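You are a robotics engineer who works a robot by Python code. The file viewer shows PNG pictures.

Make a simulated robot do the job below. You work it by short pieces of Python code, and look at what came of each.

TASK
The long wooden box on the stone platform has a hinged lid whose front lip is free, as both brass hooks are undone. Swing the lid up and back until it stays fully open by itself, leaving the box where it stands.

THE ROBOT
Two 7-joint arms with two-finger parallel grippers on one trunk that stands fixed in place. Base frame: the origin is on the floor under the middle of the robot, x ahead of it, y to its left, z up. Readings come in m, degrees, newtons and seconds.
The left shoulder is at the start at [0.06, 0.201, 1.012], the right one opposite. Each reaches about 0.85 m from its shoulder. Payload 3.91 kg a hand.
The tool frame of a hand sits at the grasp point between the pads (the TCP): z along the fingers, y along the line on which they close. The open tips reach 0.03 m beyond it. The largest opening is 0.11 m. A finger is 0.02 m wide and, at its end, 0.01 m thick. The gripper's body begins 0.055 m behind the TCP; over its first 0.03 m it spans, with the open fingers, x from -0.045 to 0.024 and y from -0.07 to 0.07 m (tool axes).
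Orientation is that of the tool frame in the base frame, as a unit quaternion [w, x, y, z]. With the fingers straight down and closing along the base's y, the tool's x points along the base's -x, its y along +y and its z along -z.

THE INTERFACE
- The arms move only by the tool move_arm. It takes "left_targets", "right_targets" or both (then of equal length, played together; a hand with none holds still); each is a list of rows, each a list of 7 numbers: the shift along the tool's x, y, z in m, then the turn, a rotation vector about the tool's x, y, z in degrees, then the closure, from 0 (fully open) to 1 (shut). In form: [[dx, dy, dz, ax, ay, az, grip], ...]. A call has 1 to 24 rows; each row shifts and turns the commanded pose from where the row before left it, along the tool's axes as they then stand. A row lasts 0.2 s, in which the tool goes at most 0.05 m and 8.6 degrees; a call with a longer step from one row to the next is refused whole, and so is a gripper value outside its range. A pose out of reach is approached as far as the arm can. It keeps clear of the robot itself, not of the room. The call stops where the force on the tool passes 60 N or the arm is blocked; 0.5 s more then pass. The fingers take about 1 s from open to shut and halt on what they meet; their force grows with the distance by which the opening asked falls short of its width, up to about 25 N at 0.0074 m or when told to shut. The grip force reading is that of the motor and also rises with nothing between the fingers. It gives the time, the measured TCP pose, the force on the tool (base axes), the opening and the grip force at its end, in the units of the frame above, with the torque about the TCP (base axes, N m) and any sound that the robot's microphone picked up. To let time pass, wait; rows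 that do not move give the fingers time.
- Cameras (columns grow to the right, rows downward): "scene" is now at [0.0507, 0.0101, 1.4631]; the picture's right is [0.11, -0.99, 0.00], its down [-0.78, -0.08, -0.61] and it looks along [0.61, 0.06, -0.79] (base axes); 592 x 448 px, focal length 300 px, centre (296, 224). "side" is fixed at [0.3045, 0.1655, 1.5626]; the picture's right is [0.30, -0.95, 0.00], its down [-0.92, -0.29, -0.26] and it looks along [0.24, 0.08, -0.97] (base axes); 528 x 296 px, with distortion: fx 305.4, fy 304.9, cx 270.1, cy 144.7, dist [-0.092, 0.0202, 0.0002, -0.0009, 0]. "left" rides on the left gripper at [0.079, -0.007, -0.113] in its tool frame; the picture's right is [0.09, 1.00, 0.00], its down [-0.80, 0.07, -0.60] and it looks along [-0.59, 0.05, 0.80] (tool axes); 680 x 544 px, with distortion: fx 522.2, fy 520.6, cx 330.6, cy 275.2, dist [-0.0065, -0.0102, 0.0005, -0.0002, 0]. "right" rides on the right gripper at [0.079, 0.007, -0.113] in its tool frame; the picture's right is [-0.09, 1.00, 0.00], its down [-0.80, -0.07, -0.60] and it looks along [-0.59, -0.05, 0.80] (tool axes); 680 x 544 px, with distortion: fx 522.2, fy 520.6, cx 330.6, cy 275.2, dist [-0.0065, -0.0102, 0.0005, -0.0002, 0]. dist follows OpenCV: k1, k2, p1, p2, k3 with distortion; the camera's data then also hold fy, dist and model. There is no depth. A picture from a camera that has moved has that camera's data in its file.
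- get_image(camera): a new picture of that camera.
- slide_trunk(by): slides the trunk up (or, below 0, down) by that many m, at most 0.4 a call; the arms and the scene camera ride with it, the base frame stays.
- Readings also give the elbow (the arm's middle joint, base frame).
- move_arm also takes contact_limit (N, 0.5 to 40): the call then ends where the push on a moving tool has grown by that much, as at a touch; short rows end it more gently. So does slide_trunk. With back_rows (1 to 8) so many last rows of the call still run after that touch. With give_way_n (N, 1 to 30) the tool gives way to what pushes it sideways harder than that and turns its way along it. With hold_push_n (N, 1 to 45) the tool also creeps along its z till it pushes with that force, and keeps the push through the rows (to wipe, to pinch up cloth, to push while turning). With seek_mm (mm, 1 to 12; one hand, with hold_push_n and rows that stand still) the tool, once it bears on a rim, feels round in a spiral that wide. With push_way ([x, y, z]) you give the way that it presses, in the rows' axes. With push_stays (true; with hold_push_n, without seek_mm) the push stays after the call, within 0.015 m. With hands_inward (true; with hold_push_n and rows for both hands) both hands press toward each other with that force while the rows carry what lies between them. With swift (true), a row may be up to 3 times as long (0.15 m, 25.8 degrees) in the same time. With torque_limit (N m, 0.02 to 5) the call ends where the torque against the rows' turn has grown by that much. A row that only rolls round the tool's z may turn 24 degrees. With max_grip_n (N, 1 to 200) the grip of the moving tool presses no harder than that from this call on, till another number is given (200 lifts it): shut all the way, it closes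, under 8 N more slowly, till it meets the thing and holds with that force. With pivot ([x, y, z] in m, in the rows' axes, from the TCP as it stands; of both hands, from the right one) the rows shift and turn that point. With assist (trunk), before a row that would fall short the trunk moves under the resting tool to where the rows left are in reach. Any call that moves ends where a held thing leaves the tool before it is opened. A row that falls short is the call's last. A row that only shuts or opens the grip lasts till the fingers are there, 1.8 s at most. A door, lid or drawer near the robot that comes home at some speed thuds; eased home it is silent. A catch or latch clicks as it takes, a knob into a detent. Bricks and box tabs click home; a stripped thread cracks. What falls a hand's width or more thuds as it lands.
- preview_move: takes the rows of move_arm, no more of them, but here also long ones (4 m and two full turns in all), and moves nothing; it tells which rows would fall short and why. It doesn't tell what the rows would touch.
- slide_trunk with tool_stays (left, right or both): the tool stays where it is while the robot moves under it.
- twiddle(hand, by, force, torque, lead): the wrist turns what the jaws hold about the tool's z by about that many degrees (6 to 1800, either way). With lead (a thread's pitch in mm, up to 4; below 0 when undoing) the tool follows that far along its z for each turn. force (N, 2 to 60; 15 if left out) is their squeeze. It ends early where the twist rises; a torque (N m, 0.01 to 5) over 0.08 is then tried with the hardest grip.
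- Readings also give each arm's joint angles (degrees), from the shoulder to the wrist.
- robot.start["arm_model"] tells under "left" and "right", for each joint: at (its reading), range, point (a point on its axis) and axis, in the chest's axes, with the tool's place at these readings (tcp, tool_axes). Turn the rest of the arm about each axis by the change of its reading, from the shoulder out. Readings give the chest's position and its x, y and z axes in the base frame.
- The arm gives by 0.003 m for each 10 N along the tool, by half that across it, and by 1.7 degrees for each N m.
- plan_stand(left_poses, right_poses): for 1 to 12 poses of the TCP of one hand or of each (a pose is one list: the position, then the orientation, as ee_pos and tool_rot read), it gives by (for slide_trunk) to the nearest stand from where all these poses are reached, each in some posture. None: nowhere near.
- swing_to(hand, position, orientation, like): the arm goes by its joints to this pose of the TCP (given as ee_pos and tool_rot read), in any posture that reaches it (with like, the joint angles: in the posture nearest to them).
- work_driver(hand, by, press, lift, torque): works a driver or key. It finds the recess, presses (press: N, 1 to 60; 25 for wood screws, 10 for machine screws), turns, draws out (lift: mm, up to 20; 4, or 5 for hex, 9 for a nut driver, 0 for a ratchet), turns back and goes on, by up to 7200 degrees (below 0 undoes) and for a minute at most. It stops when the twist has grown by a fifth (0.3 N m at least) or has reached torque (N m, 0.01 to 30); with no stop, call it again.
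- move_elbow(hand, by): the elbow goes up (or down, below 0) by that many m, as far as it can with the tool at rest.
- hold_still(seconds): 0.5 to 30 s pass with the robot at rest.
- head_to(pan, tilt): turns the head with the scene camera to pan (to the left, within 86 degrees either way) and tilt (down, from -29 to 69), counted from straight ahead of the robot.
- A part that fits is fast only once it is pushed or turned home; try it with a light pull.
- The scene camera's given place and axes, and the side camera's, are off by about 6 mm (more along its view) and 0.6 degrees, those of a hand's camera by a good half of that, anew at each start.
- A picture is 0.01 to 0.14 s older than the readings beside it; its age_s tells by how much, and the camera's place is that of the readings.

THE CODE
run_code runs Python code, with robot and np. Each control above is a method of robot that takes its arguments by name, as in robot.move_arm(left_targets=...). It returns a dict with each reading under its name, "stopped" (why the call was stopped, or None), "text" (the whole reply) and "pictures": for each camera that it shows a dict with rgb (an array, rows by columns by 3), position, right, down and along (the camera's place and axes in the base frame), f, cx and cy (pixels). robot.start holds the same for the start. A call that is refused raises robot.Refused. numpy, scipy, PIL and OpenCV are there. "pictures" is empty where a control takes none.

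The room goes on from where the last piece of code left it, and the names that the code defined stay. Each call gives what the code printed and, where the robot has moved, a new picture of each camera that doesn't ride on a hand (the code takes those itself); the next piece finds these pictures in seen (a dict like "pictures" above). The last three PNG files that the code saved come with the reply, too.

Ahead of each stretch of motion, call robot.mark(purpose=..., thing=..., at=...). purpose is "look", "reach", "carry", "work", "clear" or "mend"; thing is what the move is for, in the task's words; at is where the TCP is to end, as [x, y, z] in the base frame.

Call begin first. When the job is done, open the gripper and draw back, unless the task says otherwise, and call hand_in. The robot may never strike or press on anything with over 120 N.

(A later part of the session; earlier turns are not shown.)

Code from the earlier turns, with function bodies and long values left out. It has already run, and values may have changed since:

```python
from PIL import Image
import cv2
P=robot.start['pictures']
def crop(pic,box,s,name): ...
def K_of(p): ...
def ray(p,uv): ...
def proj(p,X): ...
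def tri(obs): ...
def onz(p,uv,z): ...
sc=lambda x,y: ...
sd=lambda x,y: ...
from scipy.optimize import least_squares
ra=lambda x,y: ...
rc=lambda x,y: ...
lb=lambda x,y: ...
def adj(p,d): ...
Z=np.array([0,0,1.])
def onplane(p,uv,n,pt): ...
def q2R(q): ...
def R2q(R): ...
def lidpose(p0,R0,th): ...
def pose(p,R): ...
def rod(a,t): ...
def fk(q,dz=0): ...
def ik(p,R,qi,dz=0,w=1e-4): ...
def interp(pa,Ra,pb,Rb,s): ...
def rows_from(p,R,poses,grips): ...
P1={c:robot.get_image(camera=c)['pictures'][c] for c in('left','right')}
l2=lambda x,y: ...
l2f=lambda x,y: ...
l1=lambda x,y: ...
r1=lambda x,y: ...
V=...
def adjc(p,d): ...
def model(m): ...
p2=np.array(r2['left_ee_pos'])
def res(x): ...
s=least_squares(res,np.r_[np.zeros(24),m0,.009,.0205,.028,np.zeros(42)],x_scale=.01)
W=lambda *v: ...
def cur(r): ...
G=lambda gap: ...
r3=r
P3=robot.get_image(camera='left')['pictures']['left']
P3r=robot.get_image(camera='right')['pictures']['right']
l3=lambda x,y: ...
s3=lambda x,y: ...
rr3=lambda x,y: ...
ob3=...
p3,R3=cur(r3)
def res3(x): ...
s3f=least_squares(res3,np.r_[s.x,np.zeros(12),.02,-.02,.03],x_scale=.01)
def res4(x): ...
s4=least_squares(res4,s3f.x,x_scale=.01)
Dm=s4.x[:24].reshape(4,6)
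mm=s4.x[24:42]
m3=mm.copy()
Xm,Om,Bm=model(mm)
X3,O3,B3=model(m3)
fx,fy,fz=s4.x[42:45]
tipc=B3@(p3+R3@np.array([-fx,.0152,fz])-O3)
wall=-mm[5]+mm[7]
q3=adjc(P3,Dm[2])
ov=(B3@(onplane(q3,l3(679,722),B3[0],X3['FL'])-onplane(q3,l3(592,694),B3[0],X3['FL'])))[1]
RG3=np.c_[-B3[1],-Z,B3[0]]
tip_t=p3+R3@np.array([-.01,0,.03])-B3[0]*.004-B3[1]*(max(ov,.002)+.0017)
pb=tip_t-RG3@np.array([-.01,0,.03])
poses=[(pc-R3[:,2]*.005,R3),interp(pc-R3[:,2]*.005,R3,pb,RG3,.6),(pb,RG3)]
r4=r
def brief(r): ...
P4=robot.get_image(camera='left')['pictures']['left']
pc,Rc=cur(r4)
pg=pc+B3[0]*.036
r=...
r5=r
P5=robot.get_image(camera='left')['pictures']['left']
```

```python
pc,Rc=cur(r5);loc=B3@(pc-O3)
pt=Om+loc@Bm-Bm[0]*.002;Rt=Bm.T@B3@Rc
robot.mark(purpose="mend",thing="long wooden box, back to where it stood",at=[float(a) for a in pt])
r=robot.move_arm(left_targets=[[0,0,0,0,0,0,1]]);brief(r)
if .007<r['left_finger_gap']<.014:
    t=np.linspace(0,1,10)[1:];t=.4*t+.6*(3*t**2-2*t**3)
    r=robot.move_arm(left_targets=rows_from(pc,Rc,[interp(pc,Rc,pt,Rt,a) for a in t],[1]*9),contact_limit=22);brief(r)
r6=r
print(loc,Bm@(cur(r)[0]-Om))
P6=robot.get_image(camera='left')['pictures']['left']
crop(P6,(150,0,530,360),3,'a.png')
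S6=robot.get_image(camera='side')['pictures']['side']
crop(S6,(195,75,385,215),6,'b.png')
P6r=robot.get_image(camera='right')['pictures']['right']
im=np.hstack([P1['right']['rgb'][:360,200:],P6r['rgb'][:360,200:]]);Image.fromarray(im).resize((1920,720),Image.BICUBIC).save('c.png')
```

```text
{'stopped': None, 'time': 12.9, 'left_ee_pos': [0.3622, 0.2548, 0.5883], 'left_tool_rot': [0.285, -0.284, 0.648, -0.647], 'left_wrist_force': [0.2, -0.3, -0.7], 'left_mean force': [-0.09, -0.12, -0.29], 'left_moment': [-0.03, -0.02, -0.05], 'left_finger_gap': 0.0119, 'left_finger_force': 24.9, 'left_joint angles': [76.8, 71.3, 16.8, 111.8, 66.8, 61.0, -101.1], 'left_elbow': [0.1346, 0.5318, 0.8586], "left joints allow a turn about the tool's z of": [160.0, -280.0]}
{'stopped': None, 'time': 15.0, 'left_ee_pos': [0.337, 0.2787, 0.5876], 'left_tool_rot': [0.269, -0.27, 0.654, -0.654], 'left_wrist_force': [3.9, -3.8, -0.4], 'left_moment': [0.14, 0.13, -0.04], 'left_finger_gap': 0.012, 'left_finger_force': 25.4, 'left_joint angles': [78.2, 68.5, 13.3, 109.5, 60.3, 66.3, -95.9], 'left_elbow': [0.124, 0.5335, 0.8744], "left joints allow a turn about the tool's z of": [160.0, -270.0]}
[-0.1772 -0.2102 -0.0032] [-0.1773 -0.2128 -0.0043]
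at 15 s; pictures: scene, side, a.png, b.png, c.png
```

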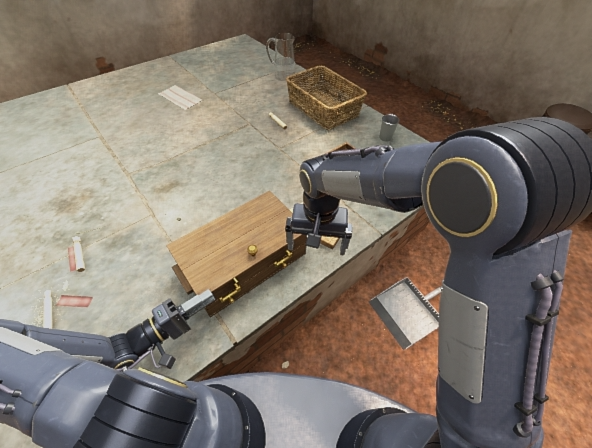

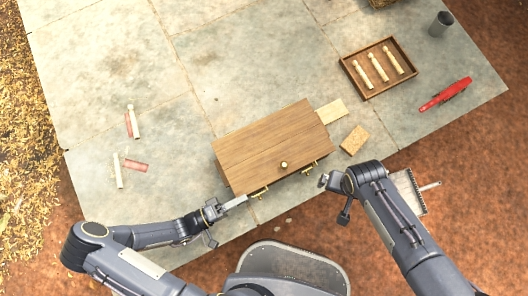

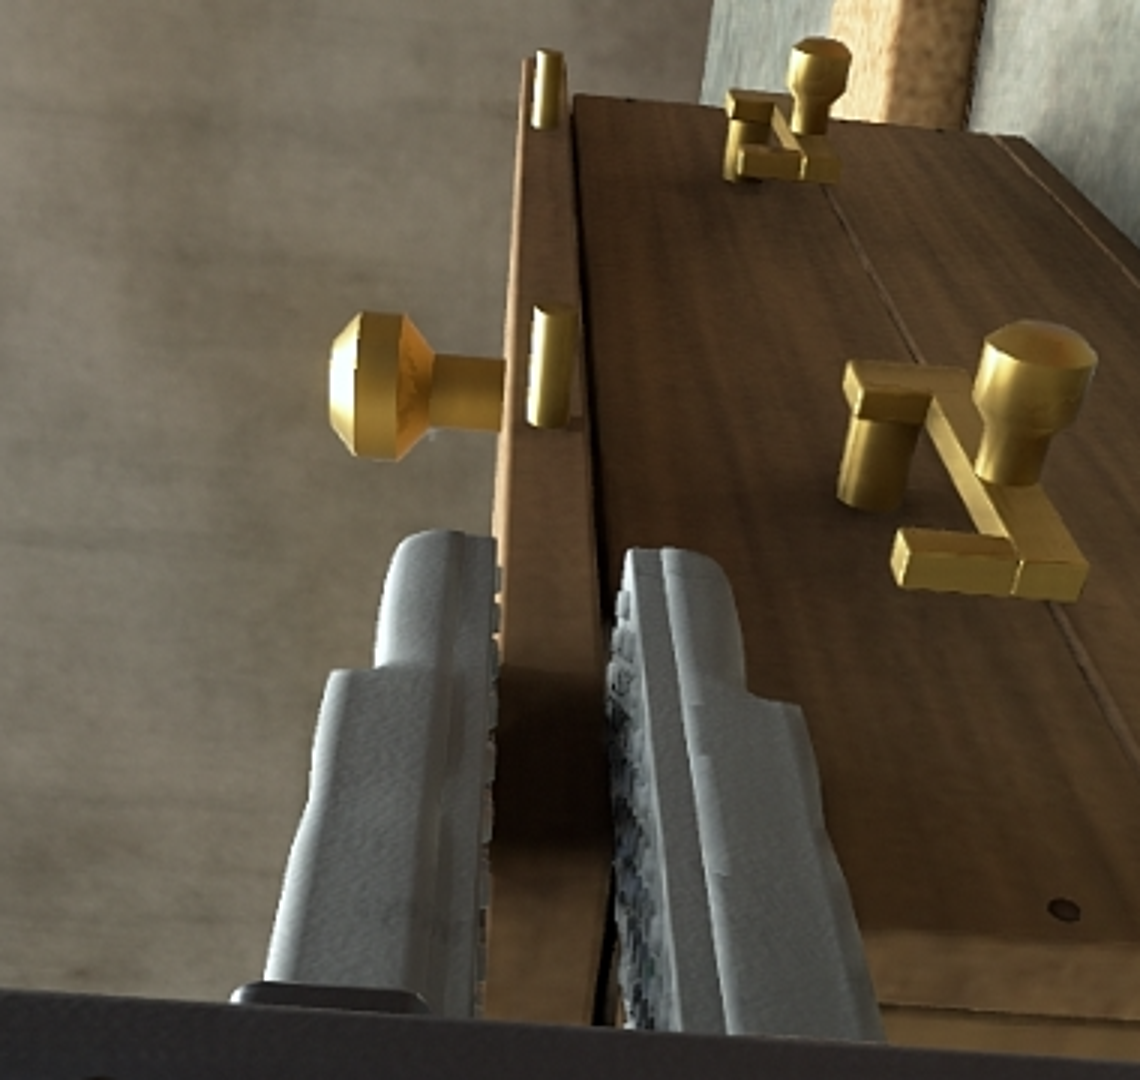

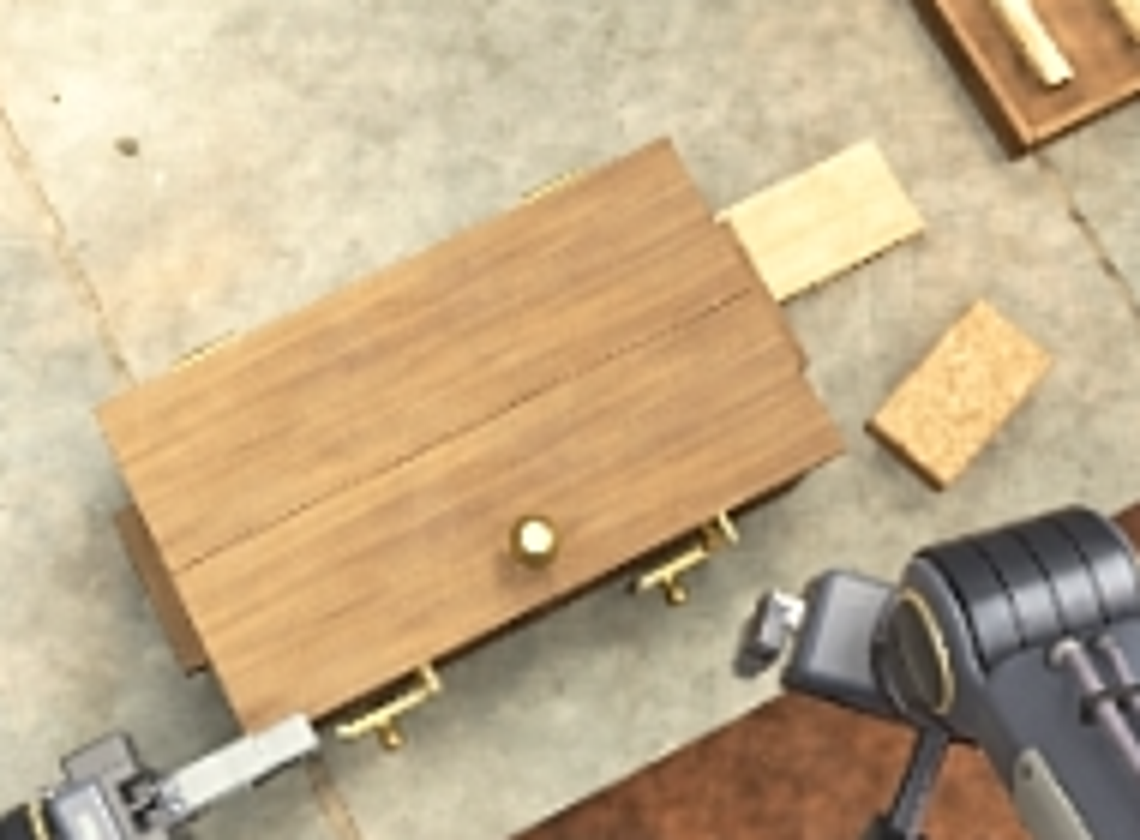

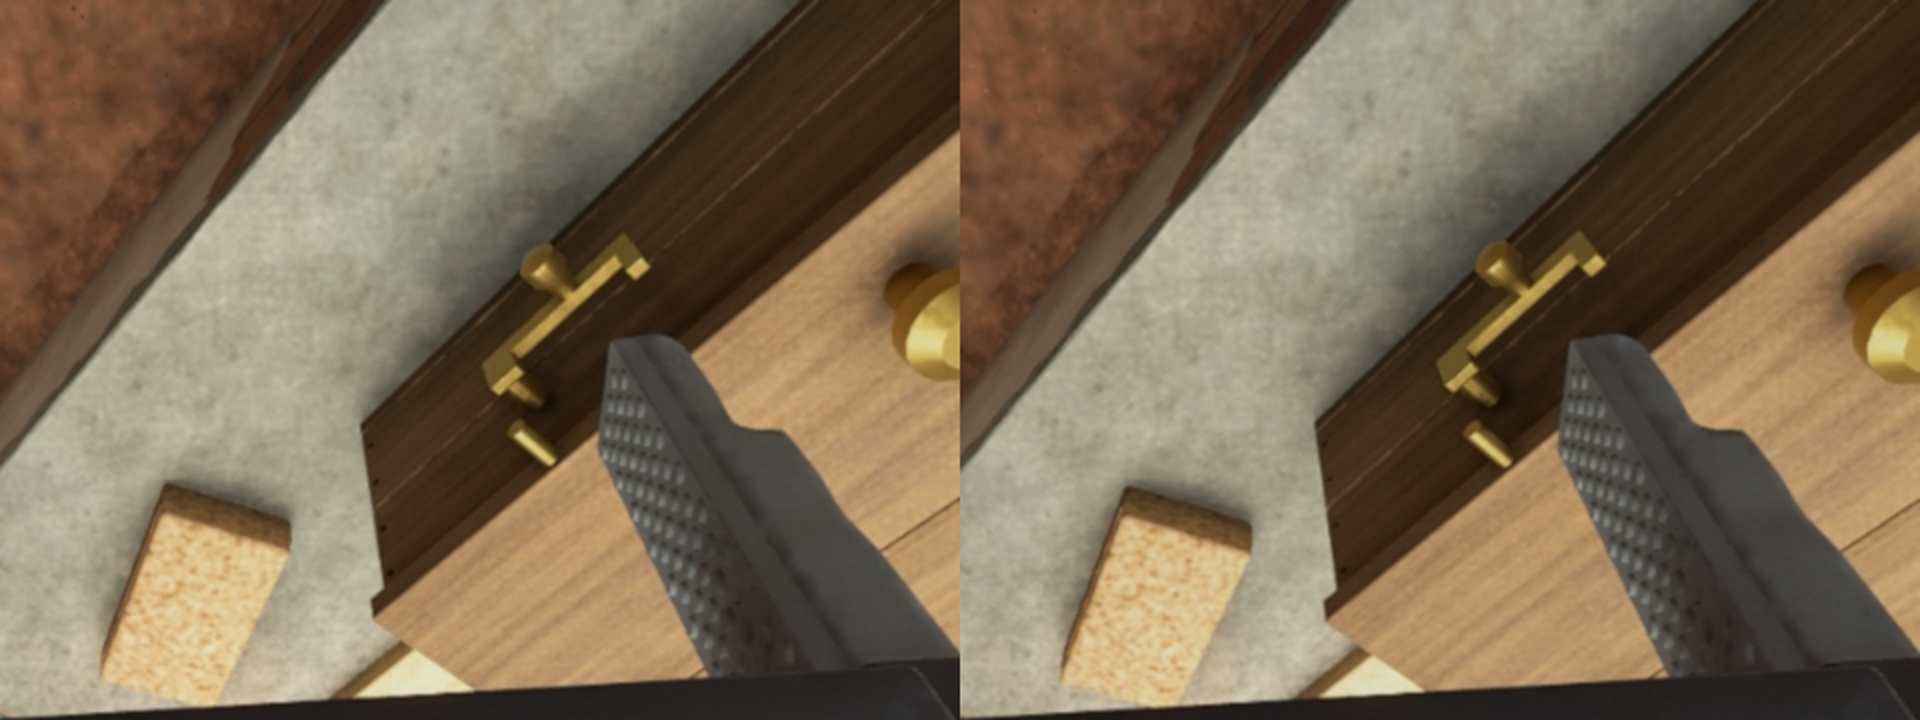

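```python
u,b=Bm[0],Bm[1];RG=np.c_[-b,-Z,u]
O7=Om-b*.0026
H=O7+b*.004-Z*.0105
pc,Rc=cur(r6);pc=pc-u*.0017
def arc(th):
    k=np.clip((th-9)/26,0,1);k=3*k*k-2*k**3
    return lidpose(pc+k*(b*.0105+u*.003),Rc,th)
ths=[1,2.5,4.5,7,10,13.5,17.5,22,26.5,31,35,38,40]
robot.mark(purpose="work",thing="hinged lid of the long wooden box",at=[float(a) for a in arc(100)[0]])
r=robot.move_arm(left_targets=rows_from(pc,Rc,[arc(t) for t in ths],[G(.0155)]*len(ths)));brief(r);r7=r
print(cur(r)[0]-arc(40)[0])
P7=robot.get_image(camera='left')['pictures']['left']
crop(P7,(0,0,680,400),2,'a.png')
S7=robot.get_image(camera='side')['pictures']['side']
crop(S7,(195,75,385,215),6,'b.png')
```

```text
{'stopped': None, 'time': 18.0, 'left_ee_pos': [0.3836, 0.3212, 0.7178], 'left_tool_rot': [-0.03, 0.477, -0.523, 0.706], 'left_wrist_force': [-1.3, -0.5, -0.7], 'left_moment': [0.05, 0.0, -0.03], 'left_finger_gap': 0.0162, 'left_finger_force': 0.9, 'left_joint angles': [70.5, 44.2, 13.8, 115.1, 67.8, 73.4, -40.4], 'left_elbow': [0.1366, 0.4928, 1.0147], "left joints allow a turn about the tool's z of": [230.0, -210.0]}
[ 0.0017 -0.0005  0.0007]
at 18 s; pictures: scene, side, a.png, b.png
```

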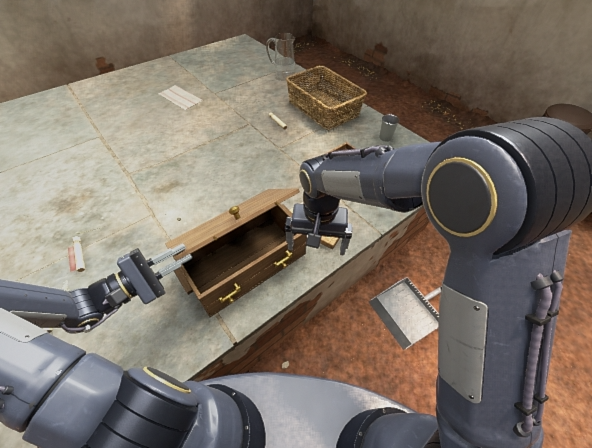

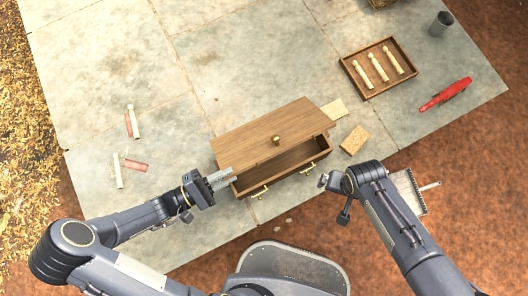

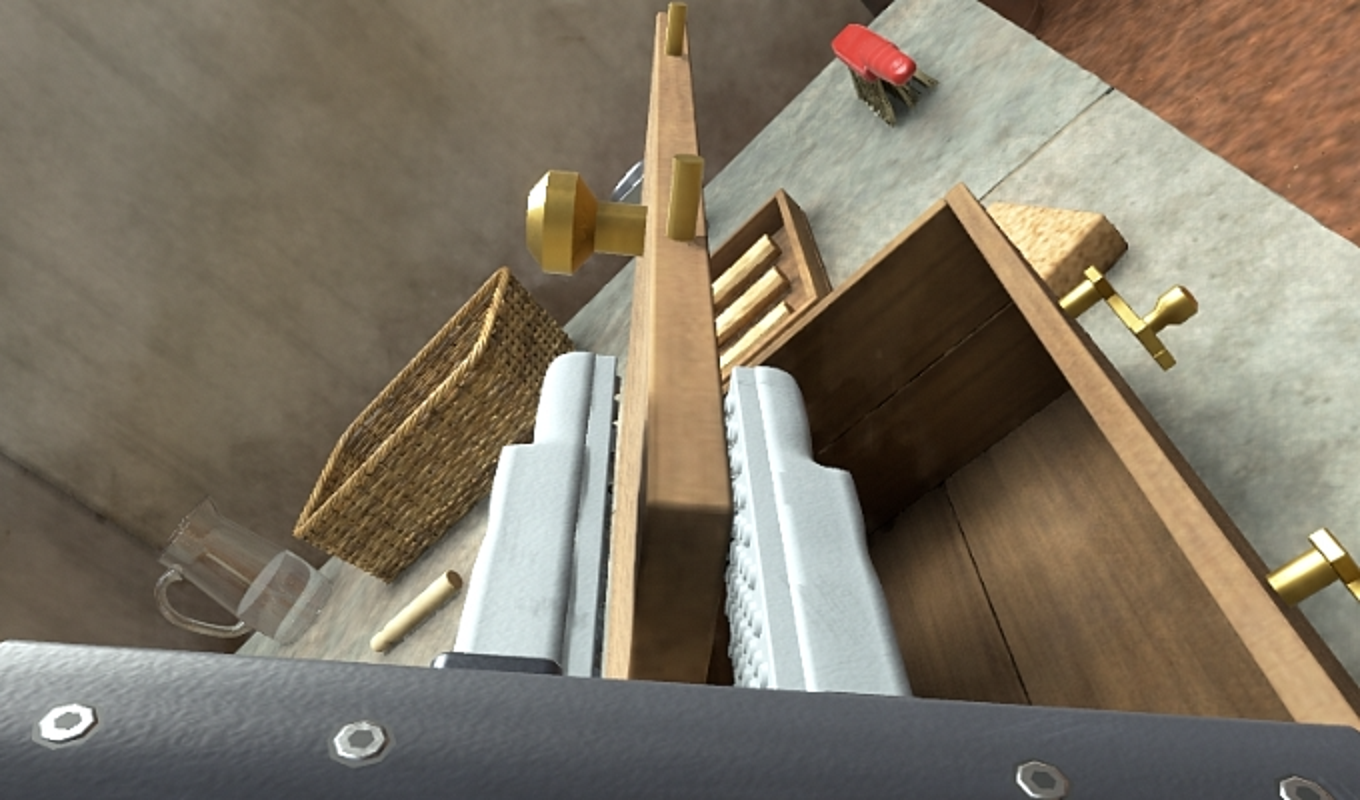

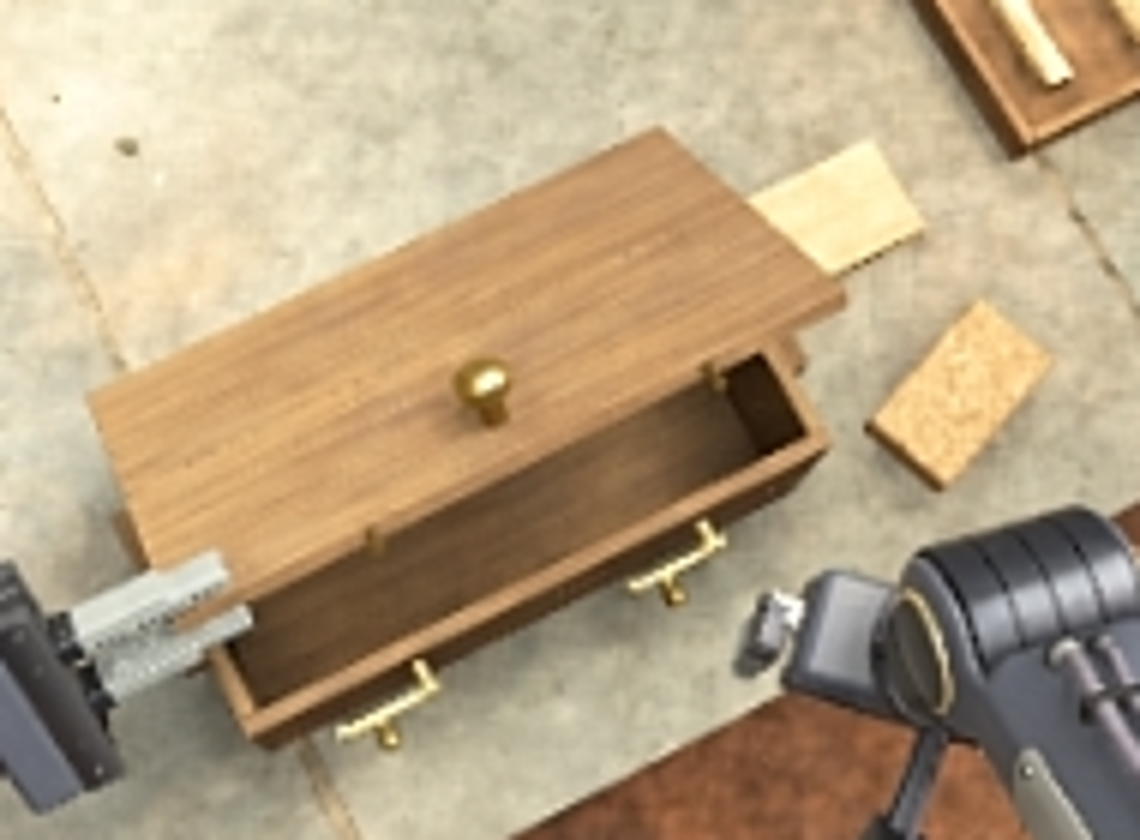

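```python
ths=[42.5,46.5,51.5,57,62.5,68,73,78,82.5,86,89,91.5,93.5,95]
rows=rows_from(*arc(40),[arc(t) for t in ths],[G(.0155)]*len(ths))
pv=robot.preview_move(left_targets=rows+rows_from(*arc(95),[arc(t) for t in(100,105,110,115,120,125,130)],[G(.0155)]*7))['text'];print(pv)
robot.mark(purpose="work",thing="hinged lid of the long wooden box",at=[float(a) for a in arc(100)[0]])
if 'every row' in pv:
    r=robot.move_arm(left_targets=rows);brief(r);r8=r
    print(cur(r)[0]-arc(95)[0])
    P8=robot.get_image(camera='left')['pictures']['left']
    crop(P8,(0,0,680,400),2,'a.png')
    S8=robot.get_image(camera='side')['pictures']['side']
    crop(S8,(175,65,365,215),6,'b.png')
```

```text
every row is in reach
{'stopped': None, 'time': 21.4, 'left_ee_pos': [0.5055, 0.4475, 0.7857], 'left_tool_rot': [0.295, 0.664, -0.243, 0.643], 'left_wrist_force': [0.0, 0.4, 1.2], 'left_moment': [-0.02, 0.02, 0.02], 'left_finger_gap': 0.0158, 'left_finger_force': 0.2, 'left_joint angles': [59.0, 44.8, 10.4, 80.5, 69.8, 81.8, 46.3], 'left_elbow': [0.1835, 0.4721, 1.0182], "left joints allow a turn about the tool's z of": [290.0, -120.0]}
[-0.0009  0.0014  0.0019]
at 21 s; pictures: scene, side, a.png, b.png
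```

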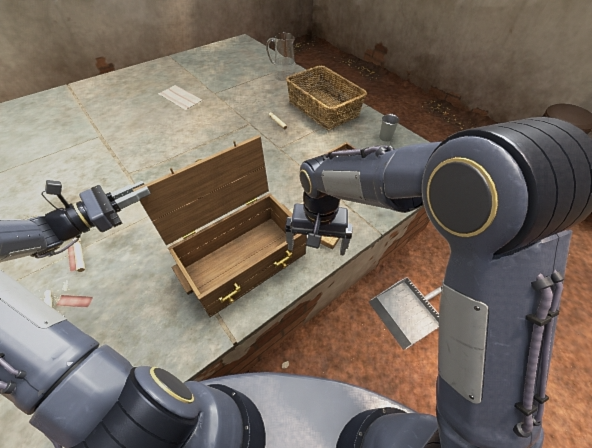

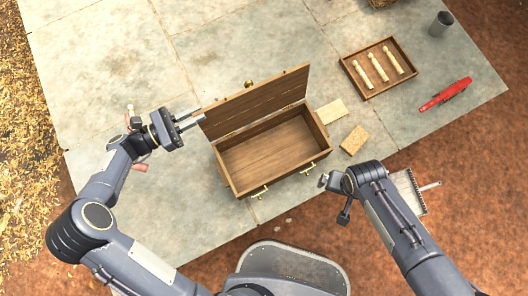

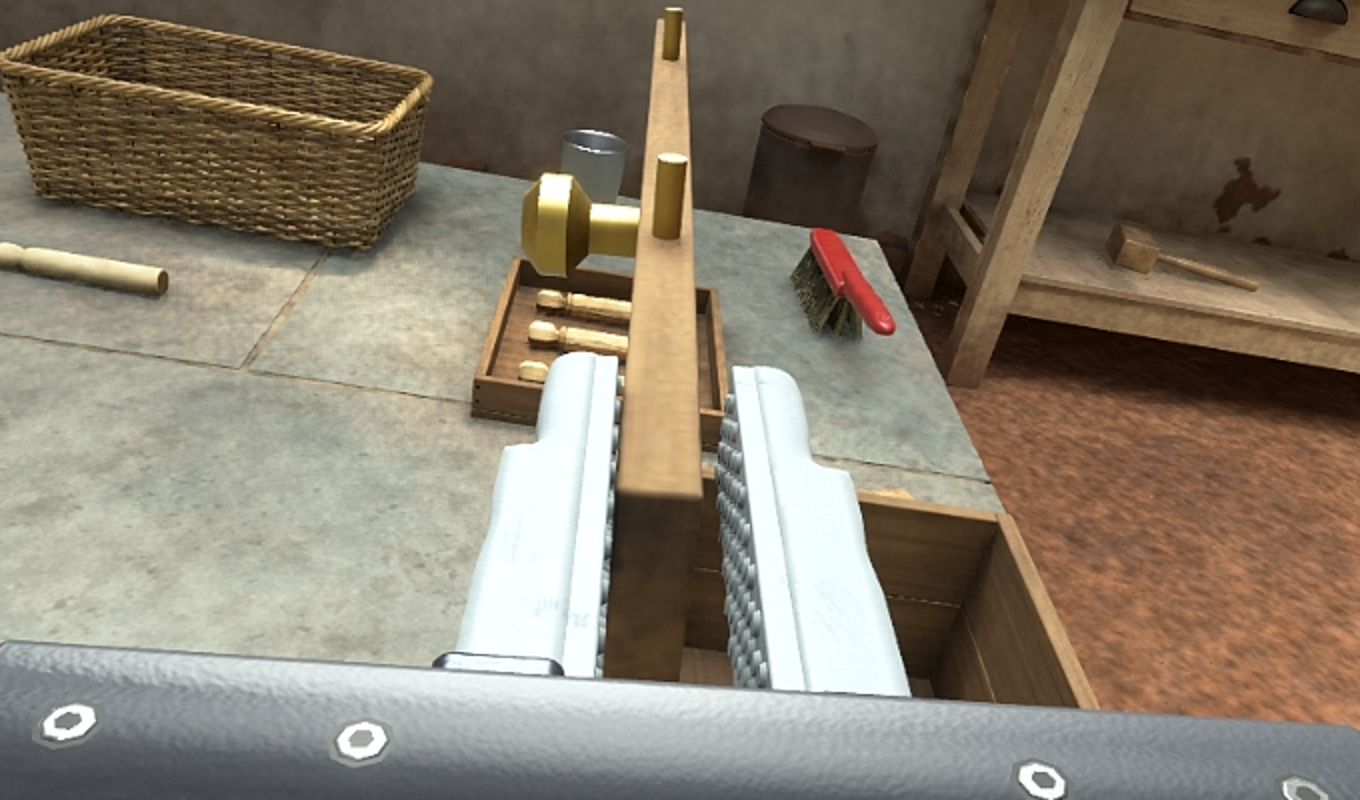

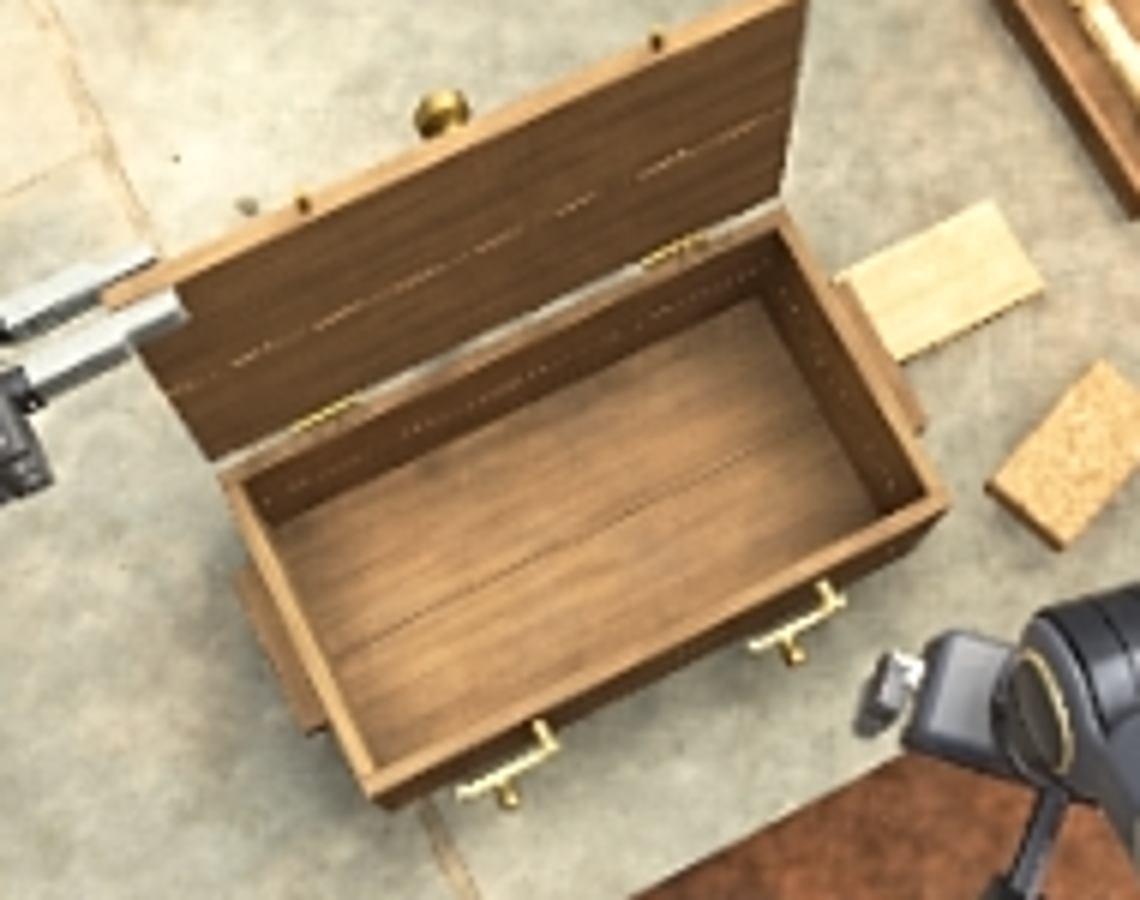

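```python
def ease(gap):
    th=95+np.degrees((gap-.0155)/2/.204);p,R=arc(th)
    return p-R[:,0]*.005*(gap-.0155)/.07,R
gaps=np.linspace(.0155,.0905,16)[1:]
robot.mark(purpose="work",thing="hinged lid of the long wooden box",at=[float(a) for a in ease(gaps[-1])[0]])
r=robot.move_arm(left_targets=rows_from(*arc(95),[ease(g) for g in gaps],[G(g) for g in gaps]),contact_limit=4);brief(r);r9=r
P9=robot.get_image(camera='left')['pictures']['left']
crop(P9,(0,0,680,400),2,'a.png')
S9=robot.get_image(camera='side')['pictures']['side']
crop(S9,(165,35,365,215),5,'b.png')
```

```text
{'stopped': None, 'time': 24.9, 'left_ee_pos': [0.5308, 0.4705, 0.7739], 'left_tool_rot': [0.355, 0.681, -0.183, 0.614], 'left_wrist_force': [0.7, 0.1, 0.6], 'left_moment': [0.03, 0.02, -0.04], 'left_finger_gap': 0.0917, 'left_finger_force': 0.1, 'left_joint angles': [57.3, 50.7, 9.3, 69.7, 69.5, 83.7, 61.3], 'left_elbow': [0.2006, 0.4797, 0.9875], "left joints allow a turn about the tool's z of": [290.0, -110.0]}
at 25 s; pictures: scene, side, a.png, b.png
```

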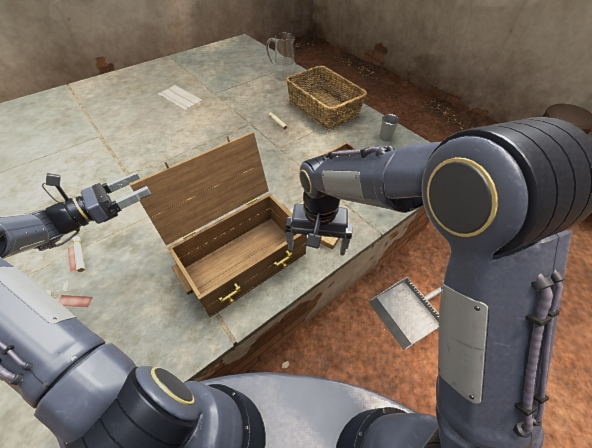

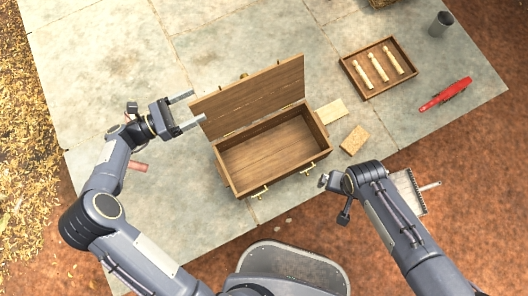

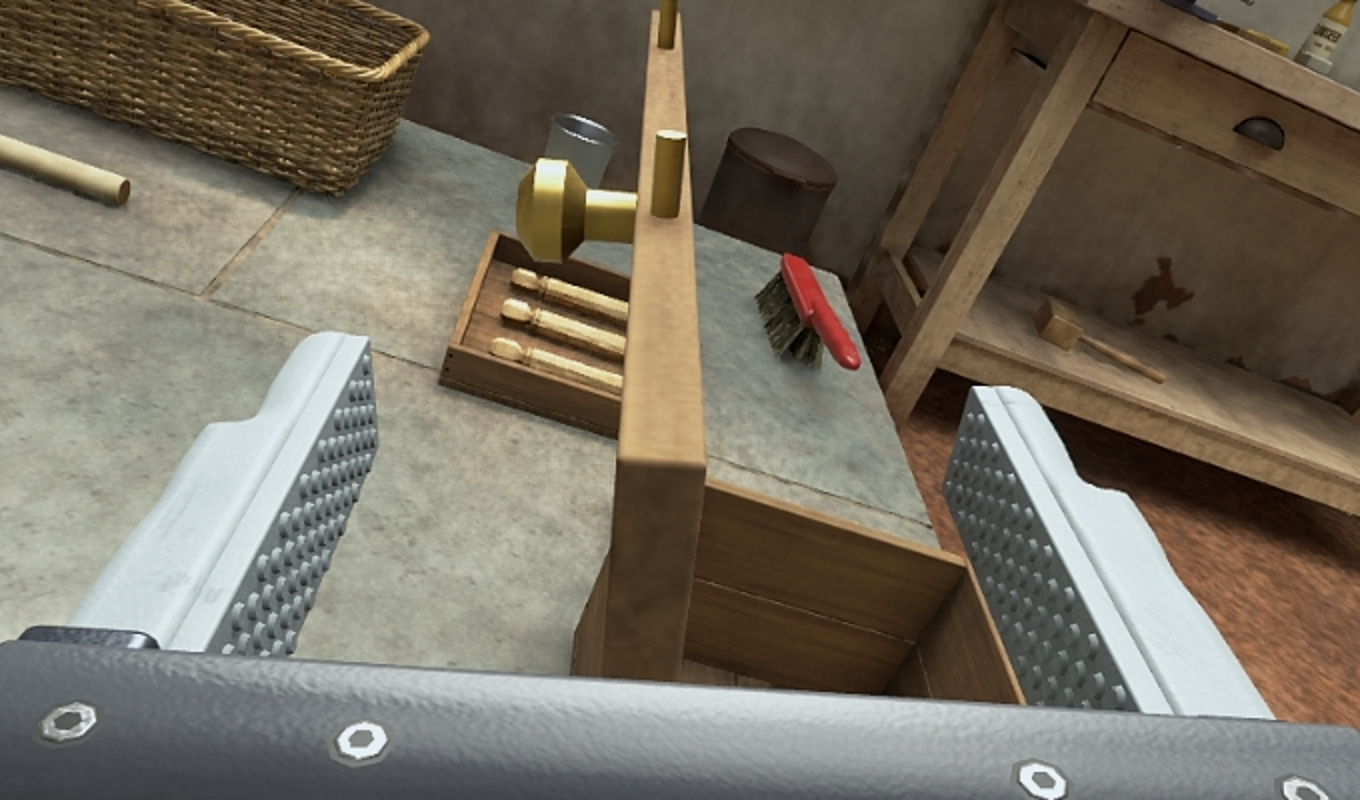

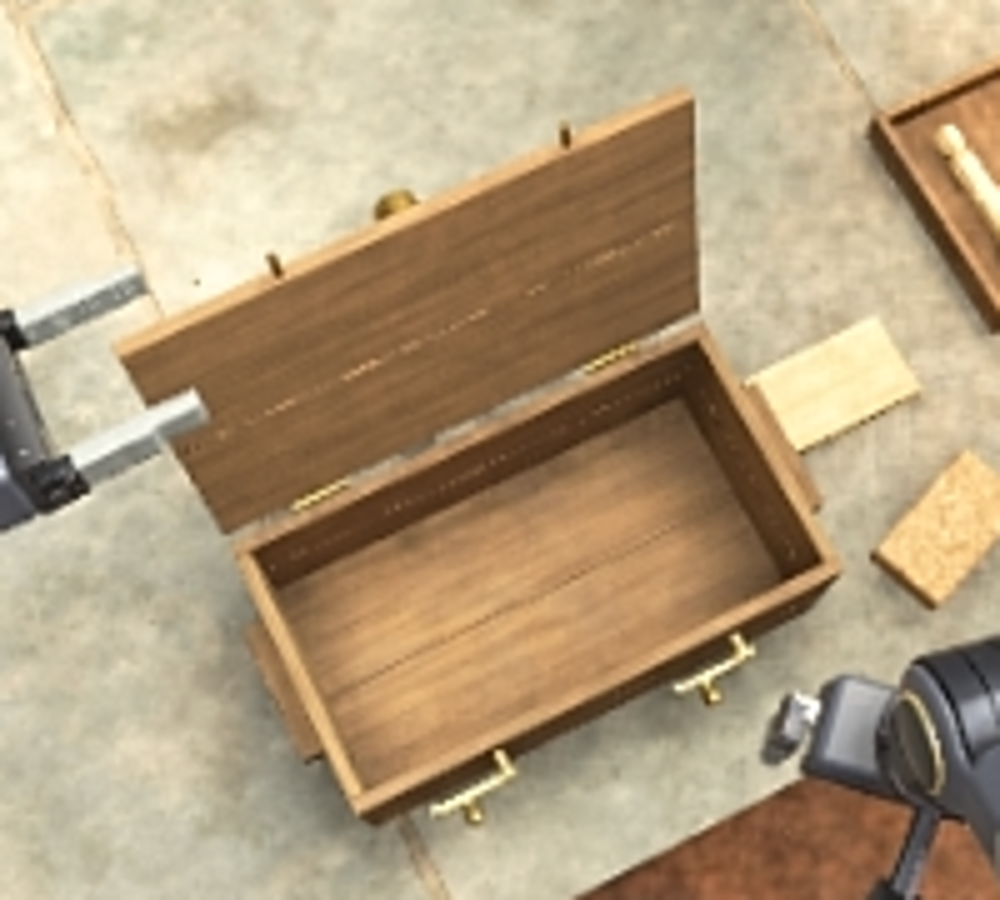

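```python
pe,Re=cur(r9)
rows=[[0,0,-d,0,0,0,g] for d,g in zip((.012,.022,.03,.028,.018,.01),(.1,.03,0,0,0,0))]
pv=robot.preview_move(left_targets=rows)['text'];print(pv)
if 'every row' in pv:
    robot.mark(purpose="clear",thing="hinged lid of the long wooden box",at=[float(a) for a in pe-Re[:,2]*.12])
    r=robot.move_arm(left_targets=rows);brief(r)
S10=robot.get_image(camera='side')['pictures']['side']
crop(S10,(165,35,365,215),5,'b.png')
P10=robot.get_image(camera='left')['pictures']['left'];crop(P10,(0,0,680,400),2,'a.png')
# box shift from the hooks' patches in the fixed camera
g0=cv2.resize(cv2.cvtColor(P['side']['rgb'],cv2.COLOR_RGB2GRAY),None,fx=6,fy=6,interpolation=cv2.INTER_CUBIC)
g1=cv2.resize(cv2.cvtColor(S10['rgb'],cv2.COLOR_RGB2GRAY),None,fx=6,fy=6,interpolation=cv2.INTER_CUBIC)
for x,y in((258,198),(306,173)):
    t=g0[(y-3)*6:(y+4)*6,(x-7)*6:(x+7)*6];w=g1[(y-7)*6:(y+8)*6,(x-11)*6:(x+11)*6]
    _,mx,_,lc=cv2.minMaxLoc(cv2.matchTemplate(w,t,cv2.TM_CCOEFF_NORMED));d=(np.array(lc)-24)/6
    print('hook shift m',onz(S10,(x+d[0],y+d[1]),.535)-onz(S10,(x,y),.535),round(mx,2))
k=tri([(adjc(P9,Dm[2]),l2f(704,465)),(adjc(S9,Dm[1]),(165+120/5-.5,35+358/5-.5))])[0]-H
print('lid angle',np.degrees(np.arctan2(k[2],-k@b)))
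```

```text
every row is in reach
{'stopped': None, 'time': 26.5, 'left_ee_pos': [0.4454, 0.5566, 0.7731], 'left_tool_rot': [0.355, 0.682, -0.181, 0.613], 'left_wrist_force': [-0.3, 0.9, 0.5], 'left_moment': [0.0, -0.01, -0.01], 'left_finger_gap': 0.1101, 'left_finger_force': 0.1, 'left_joint angles': [67.7, 51.8, 6.8, 61.1, 65.7, 97.7, 65.0], 'left_elbow': [0.1592, 0.5052, 0.9724], "left joints allow a turn about the tool's z of": [290.0, -110.0]}
hook shift m [-0.0011 -0.0003  0.    ] 0.92
hook shift m [-0.0028 -0.0008  0.    ] 0.8
lid angle 105.87002169739604
at 27 s; pictures: scene, side, b.png, a.png
```

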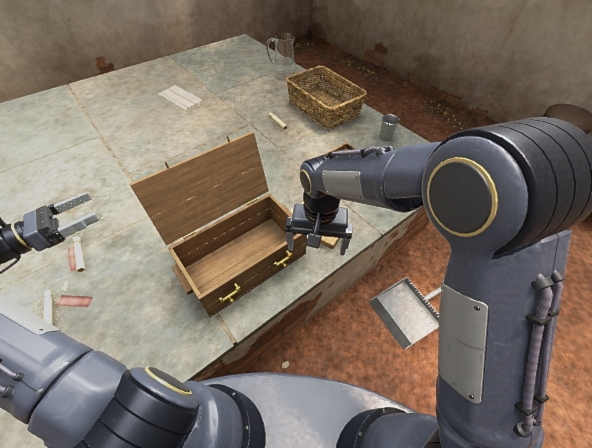

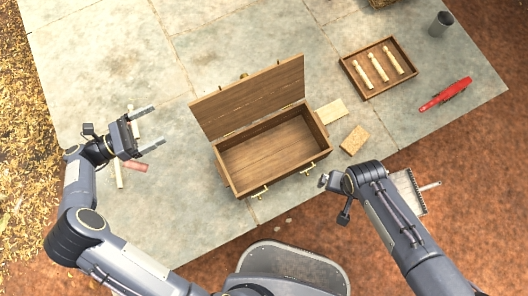

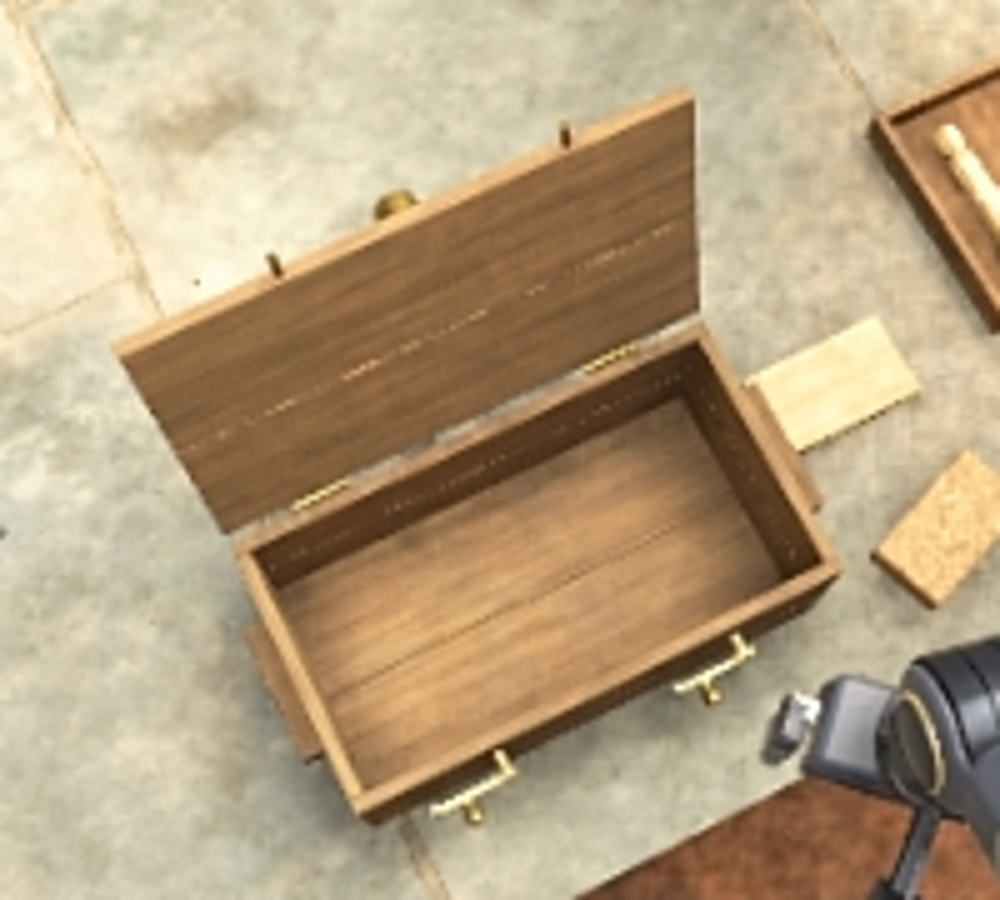

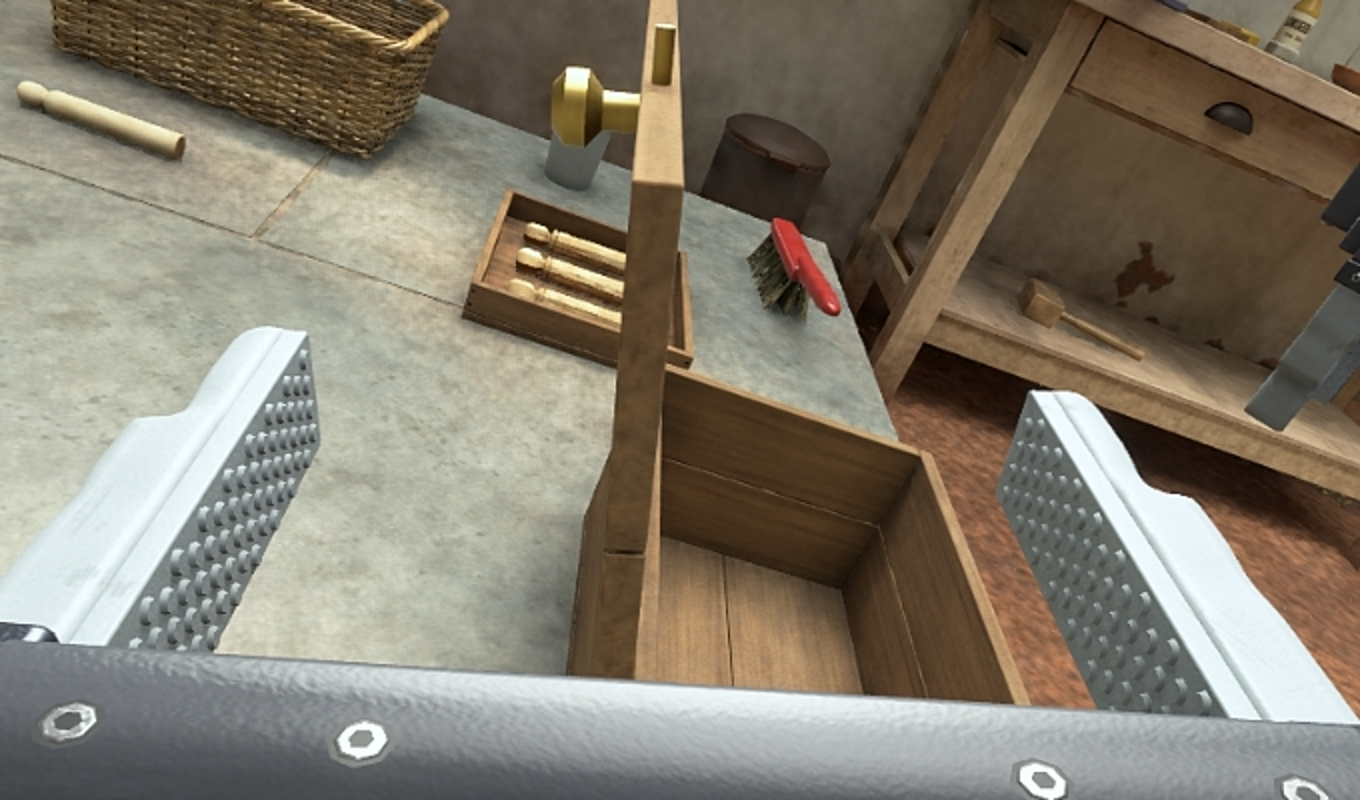

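Request:
hand_in()

```text
Handed in.
```

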